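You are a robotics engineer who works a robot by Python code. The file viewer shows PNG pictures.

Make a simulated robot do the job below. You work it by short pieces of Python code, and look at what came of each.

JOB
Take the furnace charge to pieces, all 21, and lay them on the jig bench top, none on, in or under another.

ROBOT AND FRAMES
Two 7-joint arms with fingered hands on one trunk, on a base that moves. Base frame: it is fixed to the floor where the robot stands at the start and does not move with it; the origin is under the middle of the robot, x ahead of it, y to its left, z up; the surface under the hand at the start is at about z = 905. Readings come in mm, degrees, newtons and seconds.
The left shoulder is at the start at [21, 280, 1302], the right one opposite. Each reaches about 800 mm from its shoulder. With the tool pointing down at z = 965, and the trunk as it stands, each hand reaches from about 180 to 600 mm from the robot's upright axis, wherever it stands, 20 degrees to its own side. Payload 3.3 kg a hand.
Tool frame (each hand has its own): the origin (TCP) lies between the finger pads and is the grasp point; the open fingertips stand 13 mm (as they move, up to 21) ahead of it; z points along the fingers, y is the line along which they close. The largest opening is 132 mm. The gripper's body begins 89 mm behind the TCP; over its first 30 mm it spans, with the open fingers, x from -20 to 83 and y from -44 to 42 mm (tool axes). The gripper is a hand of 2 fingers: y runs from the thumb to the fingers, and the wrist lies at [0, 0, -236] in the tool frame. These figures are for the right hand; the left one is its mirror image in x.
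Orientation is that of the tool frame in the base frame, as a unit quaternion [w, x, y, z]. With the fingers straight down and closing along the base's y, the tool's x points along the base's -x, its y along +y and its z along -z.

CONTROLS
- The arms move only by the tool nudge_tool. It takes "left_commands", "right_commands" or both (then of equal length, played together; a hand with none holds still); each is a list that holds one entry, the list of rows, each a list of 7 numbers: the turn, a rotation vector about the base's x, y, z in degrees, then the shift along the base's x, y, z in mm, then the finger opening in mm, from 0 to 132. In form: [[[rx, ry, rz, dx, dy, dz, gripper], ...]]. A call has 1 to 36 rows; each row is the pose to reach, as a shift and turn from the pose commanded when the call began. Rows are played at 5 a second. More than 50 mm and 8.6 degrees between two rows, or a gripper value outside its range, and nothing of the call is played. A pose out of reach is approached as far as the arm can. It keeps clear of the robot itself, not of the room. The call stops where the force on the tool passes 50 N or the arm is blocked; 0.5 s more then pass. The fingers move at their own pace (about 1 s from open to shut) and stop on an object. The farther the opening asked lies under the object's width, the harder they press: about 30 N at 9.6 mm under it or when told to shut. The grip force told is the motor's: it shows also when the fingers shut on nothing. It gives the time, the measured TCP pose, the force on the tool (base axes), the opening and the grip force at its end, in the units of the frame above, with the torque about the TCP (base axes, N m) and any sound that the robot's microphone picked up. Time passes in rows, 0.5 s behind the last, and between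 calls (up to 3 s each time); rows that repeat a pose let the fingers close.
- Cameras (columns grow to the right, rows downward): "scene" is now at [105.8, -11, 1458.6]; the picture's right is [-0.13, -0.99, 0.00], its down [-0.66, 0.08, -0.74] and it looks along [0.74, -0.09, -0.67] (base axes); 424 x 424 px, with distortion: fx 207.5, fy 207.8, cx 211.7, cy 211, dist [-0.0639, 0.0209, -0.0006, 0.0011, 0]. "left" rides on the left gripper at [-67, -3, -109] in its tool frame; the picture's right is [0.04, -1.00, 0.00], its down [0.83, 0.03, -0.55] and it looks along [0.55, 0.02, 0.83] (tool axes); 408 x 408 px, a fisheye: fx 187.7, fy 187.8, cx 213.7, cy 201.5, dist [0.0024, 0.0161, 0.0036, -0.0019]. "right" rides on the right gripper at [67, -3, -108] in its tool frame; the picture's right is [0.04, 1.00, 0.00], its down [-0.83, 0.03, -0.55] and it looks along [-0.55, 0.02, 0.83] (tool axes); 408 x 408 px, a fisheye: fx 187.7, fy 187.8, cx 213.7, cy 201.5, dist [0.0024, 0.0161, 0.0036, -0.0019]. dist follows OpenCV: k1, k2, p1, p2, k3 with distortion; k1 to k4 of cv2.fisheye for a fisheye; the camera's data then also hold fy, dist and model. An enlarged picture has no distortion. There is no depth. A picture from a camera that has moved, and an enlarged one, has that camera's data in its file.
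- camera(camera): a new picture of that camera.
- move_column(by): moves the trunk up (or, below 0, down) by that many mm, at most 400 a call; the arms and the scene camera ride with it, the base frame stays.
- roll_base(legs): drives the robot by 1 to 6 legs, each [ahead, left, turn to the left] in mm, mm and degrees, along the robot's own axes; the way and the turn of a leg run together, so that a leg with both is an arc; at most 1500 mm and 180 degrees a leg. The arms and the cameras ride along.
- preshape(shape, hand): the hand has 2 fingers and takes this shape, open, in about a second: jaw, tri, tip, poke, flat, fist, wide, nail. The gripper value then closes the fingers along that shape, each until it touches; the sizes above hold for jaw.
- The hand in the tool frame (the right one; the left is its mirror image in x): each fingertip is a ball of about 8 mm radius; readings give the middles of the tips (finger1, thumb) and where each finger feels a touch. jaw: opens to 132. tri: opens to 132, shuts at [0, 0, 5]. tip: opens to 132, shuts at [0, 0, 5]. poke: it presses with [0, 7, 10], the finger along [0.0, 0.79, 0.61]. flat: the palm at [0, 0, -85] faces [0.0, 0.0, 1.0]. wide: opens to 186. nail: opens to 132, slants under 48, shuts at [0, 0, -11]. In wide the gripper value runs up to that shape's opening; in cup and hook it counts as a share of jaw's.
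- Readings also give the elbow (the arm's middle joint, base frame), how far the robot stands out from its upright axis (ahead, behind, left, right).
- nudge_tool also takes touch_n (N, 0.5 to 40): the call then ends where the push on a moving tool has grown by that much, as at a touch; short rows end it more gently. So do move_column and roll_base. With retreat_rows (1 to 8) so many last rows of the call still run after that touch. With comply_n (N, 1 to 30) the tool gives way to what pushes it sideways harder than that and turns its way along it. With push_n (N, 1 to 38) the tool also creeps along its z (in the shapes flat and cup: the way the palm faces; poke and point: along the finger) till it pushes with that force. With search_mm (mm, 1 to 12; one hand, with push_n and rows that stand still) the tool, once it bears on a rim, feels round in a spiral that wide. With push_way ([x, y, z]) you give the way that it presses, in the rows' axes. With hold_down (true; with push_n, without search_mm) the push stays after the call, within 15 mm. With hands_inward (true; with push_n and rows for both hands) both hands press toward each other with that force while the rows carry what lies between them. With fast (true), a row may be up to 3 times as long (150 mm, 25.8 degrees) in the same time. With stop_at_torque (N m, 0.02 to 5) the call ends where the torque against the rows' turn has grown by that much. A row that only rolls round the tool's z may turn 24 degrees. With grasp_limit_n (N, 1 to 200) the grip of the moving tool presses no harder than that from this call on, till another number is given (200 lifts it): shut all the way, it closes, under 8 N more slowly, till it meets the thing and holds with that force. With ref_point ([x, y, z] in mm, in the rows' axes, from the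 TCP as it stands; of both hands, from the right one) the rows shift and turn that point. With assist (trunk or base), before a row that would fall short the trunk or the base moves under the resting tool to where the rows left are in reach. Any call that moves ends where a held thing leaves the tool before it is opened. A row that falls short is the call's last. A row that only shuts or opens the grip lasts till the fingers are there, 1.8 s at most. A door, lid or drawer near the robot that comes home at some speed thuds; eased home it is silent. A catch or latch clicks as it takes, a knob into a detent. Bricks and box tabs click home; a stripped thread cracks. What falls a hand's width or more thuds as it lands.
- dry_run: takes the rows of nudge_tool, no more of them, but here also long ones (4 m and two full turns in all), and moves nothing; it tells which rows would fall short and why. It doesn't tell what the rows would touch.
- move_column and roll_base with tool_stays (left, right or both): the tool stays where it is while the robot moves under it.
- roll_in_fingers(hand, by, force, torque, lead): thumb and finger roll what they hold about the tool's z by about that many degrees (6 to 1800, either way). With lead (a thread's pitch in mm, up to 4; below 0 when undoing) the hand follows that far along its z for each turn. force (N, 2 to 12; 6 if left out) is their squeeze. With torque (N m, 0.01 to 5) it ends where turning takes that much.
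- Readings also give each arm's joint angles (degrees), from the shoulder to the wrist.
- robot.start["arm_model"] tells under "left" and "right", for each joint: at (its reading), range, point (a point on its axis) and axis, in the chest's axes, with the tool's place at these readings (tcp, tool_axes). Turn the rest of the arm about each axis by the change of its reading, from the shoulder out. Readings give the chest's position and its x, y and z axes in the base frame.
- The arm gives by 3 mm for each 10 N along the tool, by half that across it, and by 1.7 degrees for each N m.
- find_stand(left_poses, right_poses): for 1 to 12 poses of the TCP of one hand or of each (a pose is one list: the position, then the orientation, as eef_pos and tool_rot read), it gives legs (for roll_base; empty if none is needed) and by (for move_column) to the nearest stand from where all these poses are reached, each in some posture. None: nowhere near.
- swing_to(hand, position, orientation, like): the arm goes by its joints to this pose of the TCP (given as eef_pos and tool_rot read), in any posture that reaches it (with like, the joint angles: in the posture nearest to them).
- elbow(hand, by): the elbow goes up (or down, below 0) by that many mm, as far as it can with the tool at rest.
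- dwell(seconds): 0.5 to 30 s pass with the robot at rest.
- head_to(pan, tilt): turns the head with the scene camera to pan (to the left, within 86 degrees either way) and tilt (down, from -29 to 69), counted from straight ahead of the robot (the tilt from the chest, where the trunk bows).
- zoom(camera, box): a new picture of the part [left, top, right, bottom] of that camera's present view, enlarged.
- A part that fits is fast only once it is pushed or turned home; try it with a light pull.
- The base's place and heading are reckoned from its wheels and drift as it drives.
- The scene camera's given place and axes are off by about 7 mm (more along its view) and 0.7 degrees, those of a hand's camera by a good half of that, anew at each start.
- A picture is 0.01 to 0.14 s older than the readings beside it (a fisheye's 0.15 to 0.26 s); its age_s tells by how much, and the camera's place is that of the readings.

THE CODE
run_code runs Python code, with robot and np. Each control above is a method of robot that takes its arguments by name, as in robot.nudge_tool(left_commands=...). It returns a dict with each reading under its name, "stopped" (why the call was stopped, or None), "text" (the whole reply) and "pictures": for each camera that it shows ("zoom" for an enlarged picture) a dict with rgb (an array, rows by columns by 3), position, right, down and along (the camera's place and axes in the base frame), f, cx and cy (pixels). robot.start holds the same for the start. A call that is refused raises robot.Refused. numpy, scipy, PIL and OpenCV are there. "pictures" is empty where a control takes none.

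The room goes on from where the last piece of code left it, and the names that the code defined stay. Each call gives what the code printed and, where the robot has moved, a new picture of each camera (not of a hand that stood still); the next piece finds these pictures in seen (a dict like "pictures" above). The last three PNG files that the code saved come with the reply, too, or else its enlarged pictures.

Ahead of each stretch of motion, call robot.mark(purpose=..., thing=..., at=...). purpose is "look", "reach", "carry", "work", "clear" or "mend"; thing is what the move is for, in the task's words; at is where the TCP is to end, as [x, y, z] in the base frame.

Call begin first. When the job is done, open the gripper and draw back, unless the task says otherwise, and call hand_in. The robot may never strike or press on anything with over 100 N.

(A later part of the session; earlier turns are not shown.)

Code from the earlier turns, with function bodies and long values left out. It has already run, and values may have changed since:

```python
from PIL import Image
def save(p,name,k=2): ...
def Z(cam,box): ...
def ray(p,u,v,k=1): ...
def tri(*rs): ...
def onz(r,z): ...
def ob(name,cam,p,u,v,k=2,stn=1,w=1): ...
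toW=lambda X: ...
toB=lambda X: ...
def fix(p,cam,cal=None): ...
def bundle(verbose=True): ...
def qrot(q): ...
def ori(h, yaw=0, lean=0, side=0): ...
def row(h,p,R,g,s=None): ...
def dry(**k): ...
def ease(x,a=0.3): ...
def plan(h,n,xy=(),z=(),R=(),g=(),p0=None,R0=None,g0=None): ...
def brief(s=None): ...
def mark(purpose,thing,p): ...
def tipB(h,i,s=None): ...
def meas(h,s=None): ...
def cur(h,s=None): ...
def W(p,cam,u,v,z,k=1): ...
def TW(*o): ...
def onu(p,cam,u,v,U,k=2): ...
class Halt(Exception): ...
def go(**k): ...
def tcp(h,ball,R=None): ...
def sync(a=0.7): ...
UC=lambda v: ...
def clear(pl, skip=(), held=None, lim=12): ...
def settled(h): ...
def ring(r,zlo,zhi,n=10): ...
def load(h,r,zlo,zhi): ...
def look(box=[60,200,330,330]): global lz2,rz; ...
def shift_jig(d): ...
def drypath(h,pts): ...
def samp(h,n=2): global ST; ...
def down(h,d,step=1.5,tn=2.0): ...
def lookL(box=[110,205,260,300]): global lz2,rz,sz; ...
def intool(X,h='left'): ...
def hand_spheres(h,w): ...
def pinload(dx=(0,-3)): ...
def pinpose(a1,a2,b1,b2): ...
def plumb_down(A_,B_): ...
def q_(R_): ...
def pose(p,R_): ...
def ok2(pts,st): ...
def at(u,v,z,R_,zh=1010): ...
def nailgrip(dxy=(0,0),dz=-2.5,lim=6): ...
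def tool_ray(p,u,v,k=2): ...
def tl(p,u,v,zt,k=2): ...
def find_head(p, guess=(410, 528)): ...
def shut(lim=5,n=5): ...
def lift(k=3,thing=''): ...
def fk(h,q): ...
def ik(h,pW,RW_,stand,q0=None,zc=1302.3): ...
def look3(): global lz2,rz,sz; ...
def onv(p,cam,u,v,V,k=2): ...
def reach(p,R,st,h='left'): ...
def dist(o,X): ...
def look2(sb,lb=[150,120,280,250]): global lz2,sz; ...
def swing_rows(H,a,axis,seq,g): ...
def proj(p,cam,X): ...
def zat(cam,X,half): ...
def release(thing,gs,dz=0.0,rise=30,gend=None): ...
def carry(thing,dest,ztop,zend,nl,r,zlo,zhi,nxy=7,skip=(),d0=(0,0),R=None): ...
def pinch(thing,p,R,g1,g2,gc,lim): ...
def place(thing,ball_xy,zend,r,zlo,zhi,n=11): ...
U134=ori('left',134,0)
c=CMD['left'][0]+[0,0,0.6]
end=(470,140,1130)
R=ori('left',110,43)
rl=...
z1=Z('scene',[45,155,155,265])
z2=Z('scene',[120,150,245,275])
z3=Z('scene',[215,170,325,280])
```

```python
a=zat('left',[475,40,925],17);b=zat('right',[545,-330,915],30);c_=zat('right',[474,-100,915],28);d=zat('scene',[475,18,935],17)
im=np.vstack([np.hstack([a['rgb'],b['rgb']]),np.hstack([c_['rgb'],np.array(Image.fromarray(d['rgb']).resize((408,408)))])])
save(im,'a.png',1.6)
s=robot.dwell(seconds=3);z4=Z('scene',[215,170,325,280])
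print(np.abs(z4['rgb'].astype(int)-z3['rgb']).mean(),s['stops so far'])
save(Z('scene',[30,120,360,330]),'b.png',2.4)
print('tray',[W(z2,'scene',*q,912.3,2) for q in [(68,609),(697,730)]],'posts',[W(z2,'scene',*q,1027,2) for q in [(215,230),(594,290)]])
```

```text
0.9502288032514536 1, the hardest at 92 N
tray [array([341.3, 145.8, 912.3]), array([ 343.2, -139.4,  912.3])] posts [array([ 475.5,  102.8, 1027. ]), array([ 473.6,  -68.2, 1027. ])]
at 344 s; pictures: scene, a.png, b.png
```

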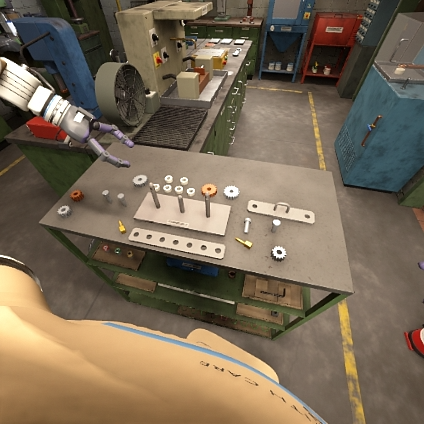

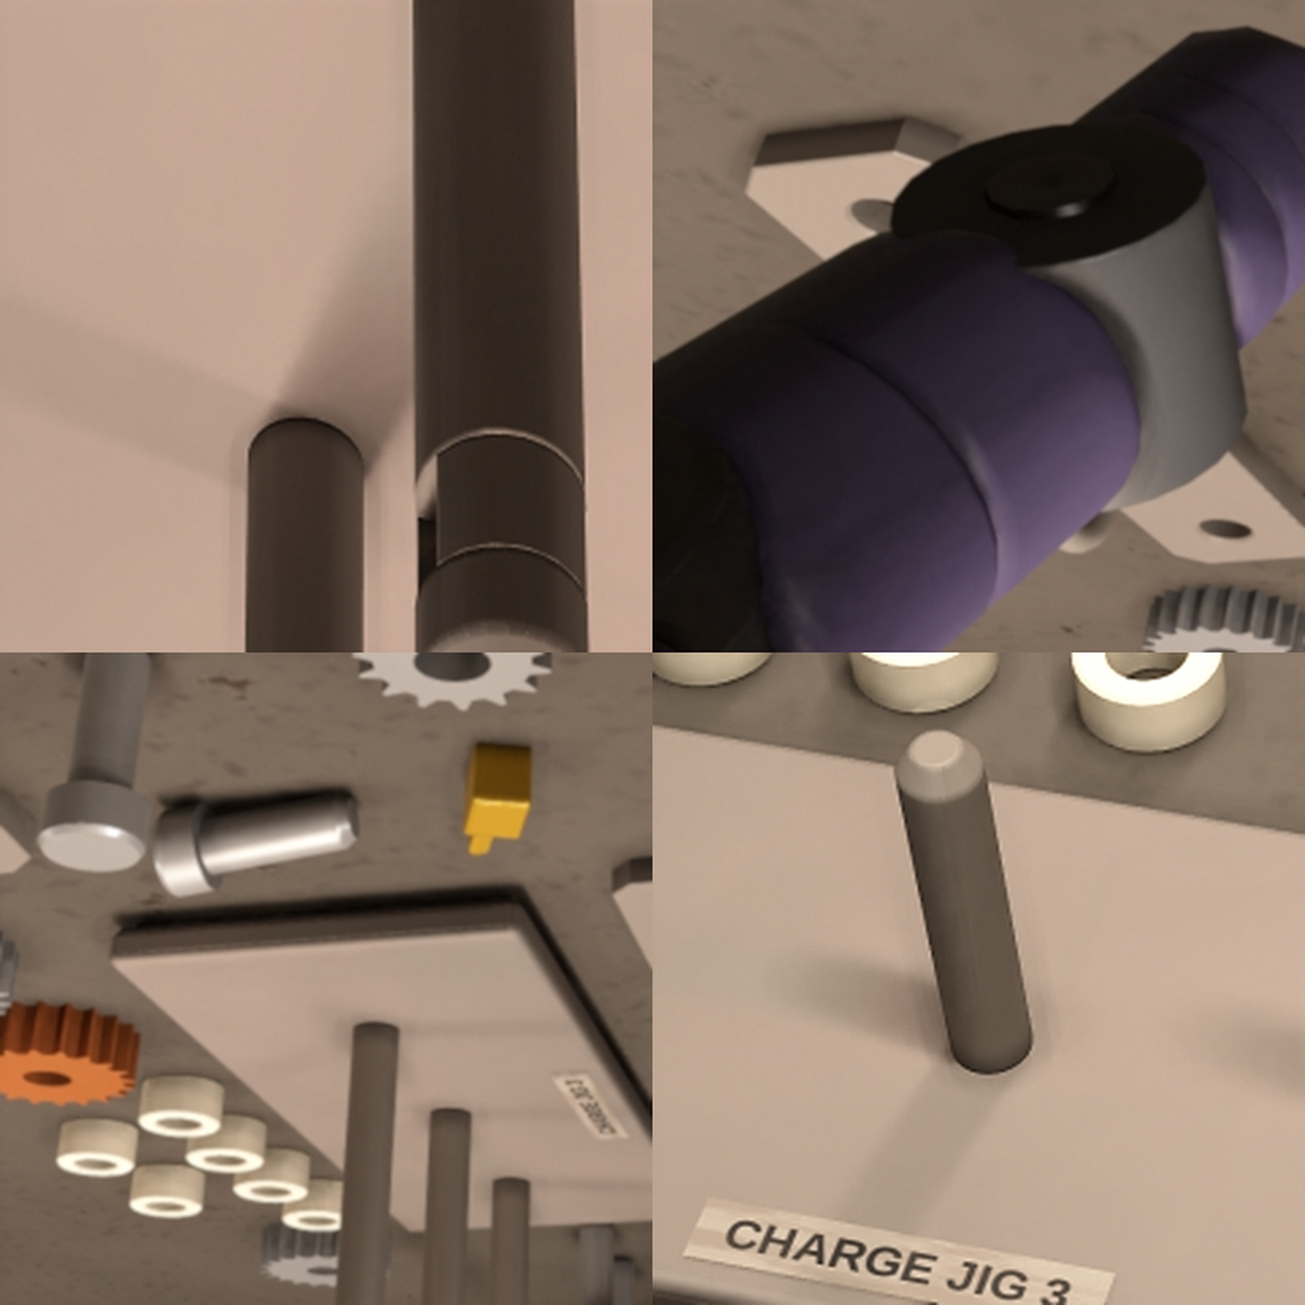

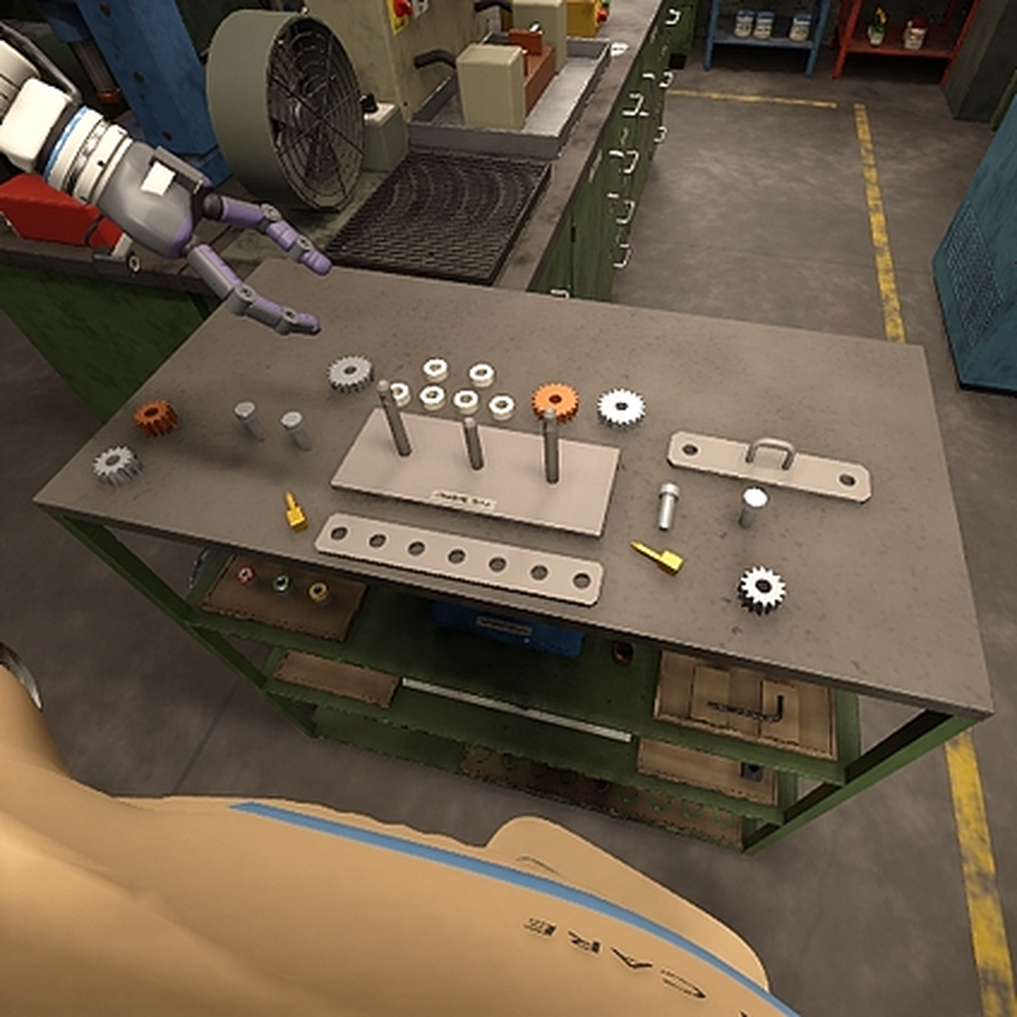

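Request:
hand_in()

```text
Handed in.
```

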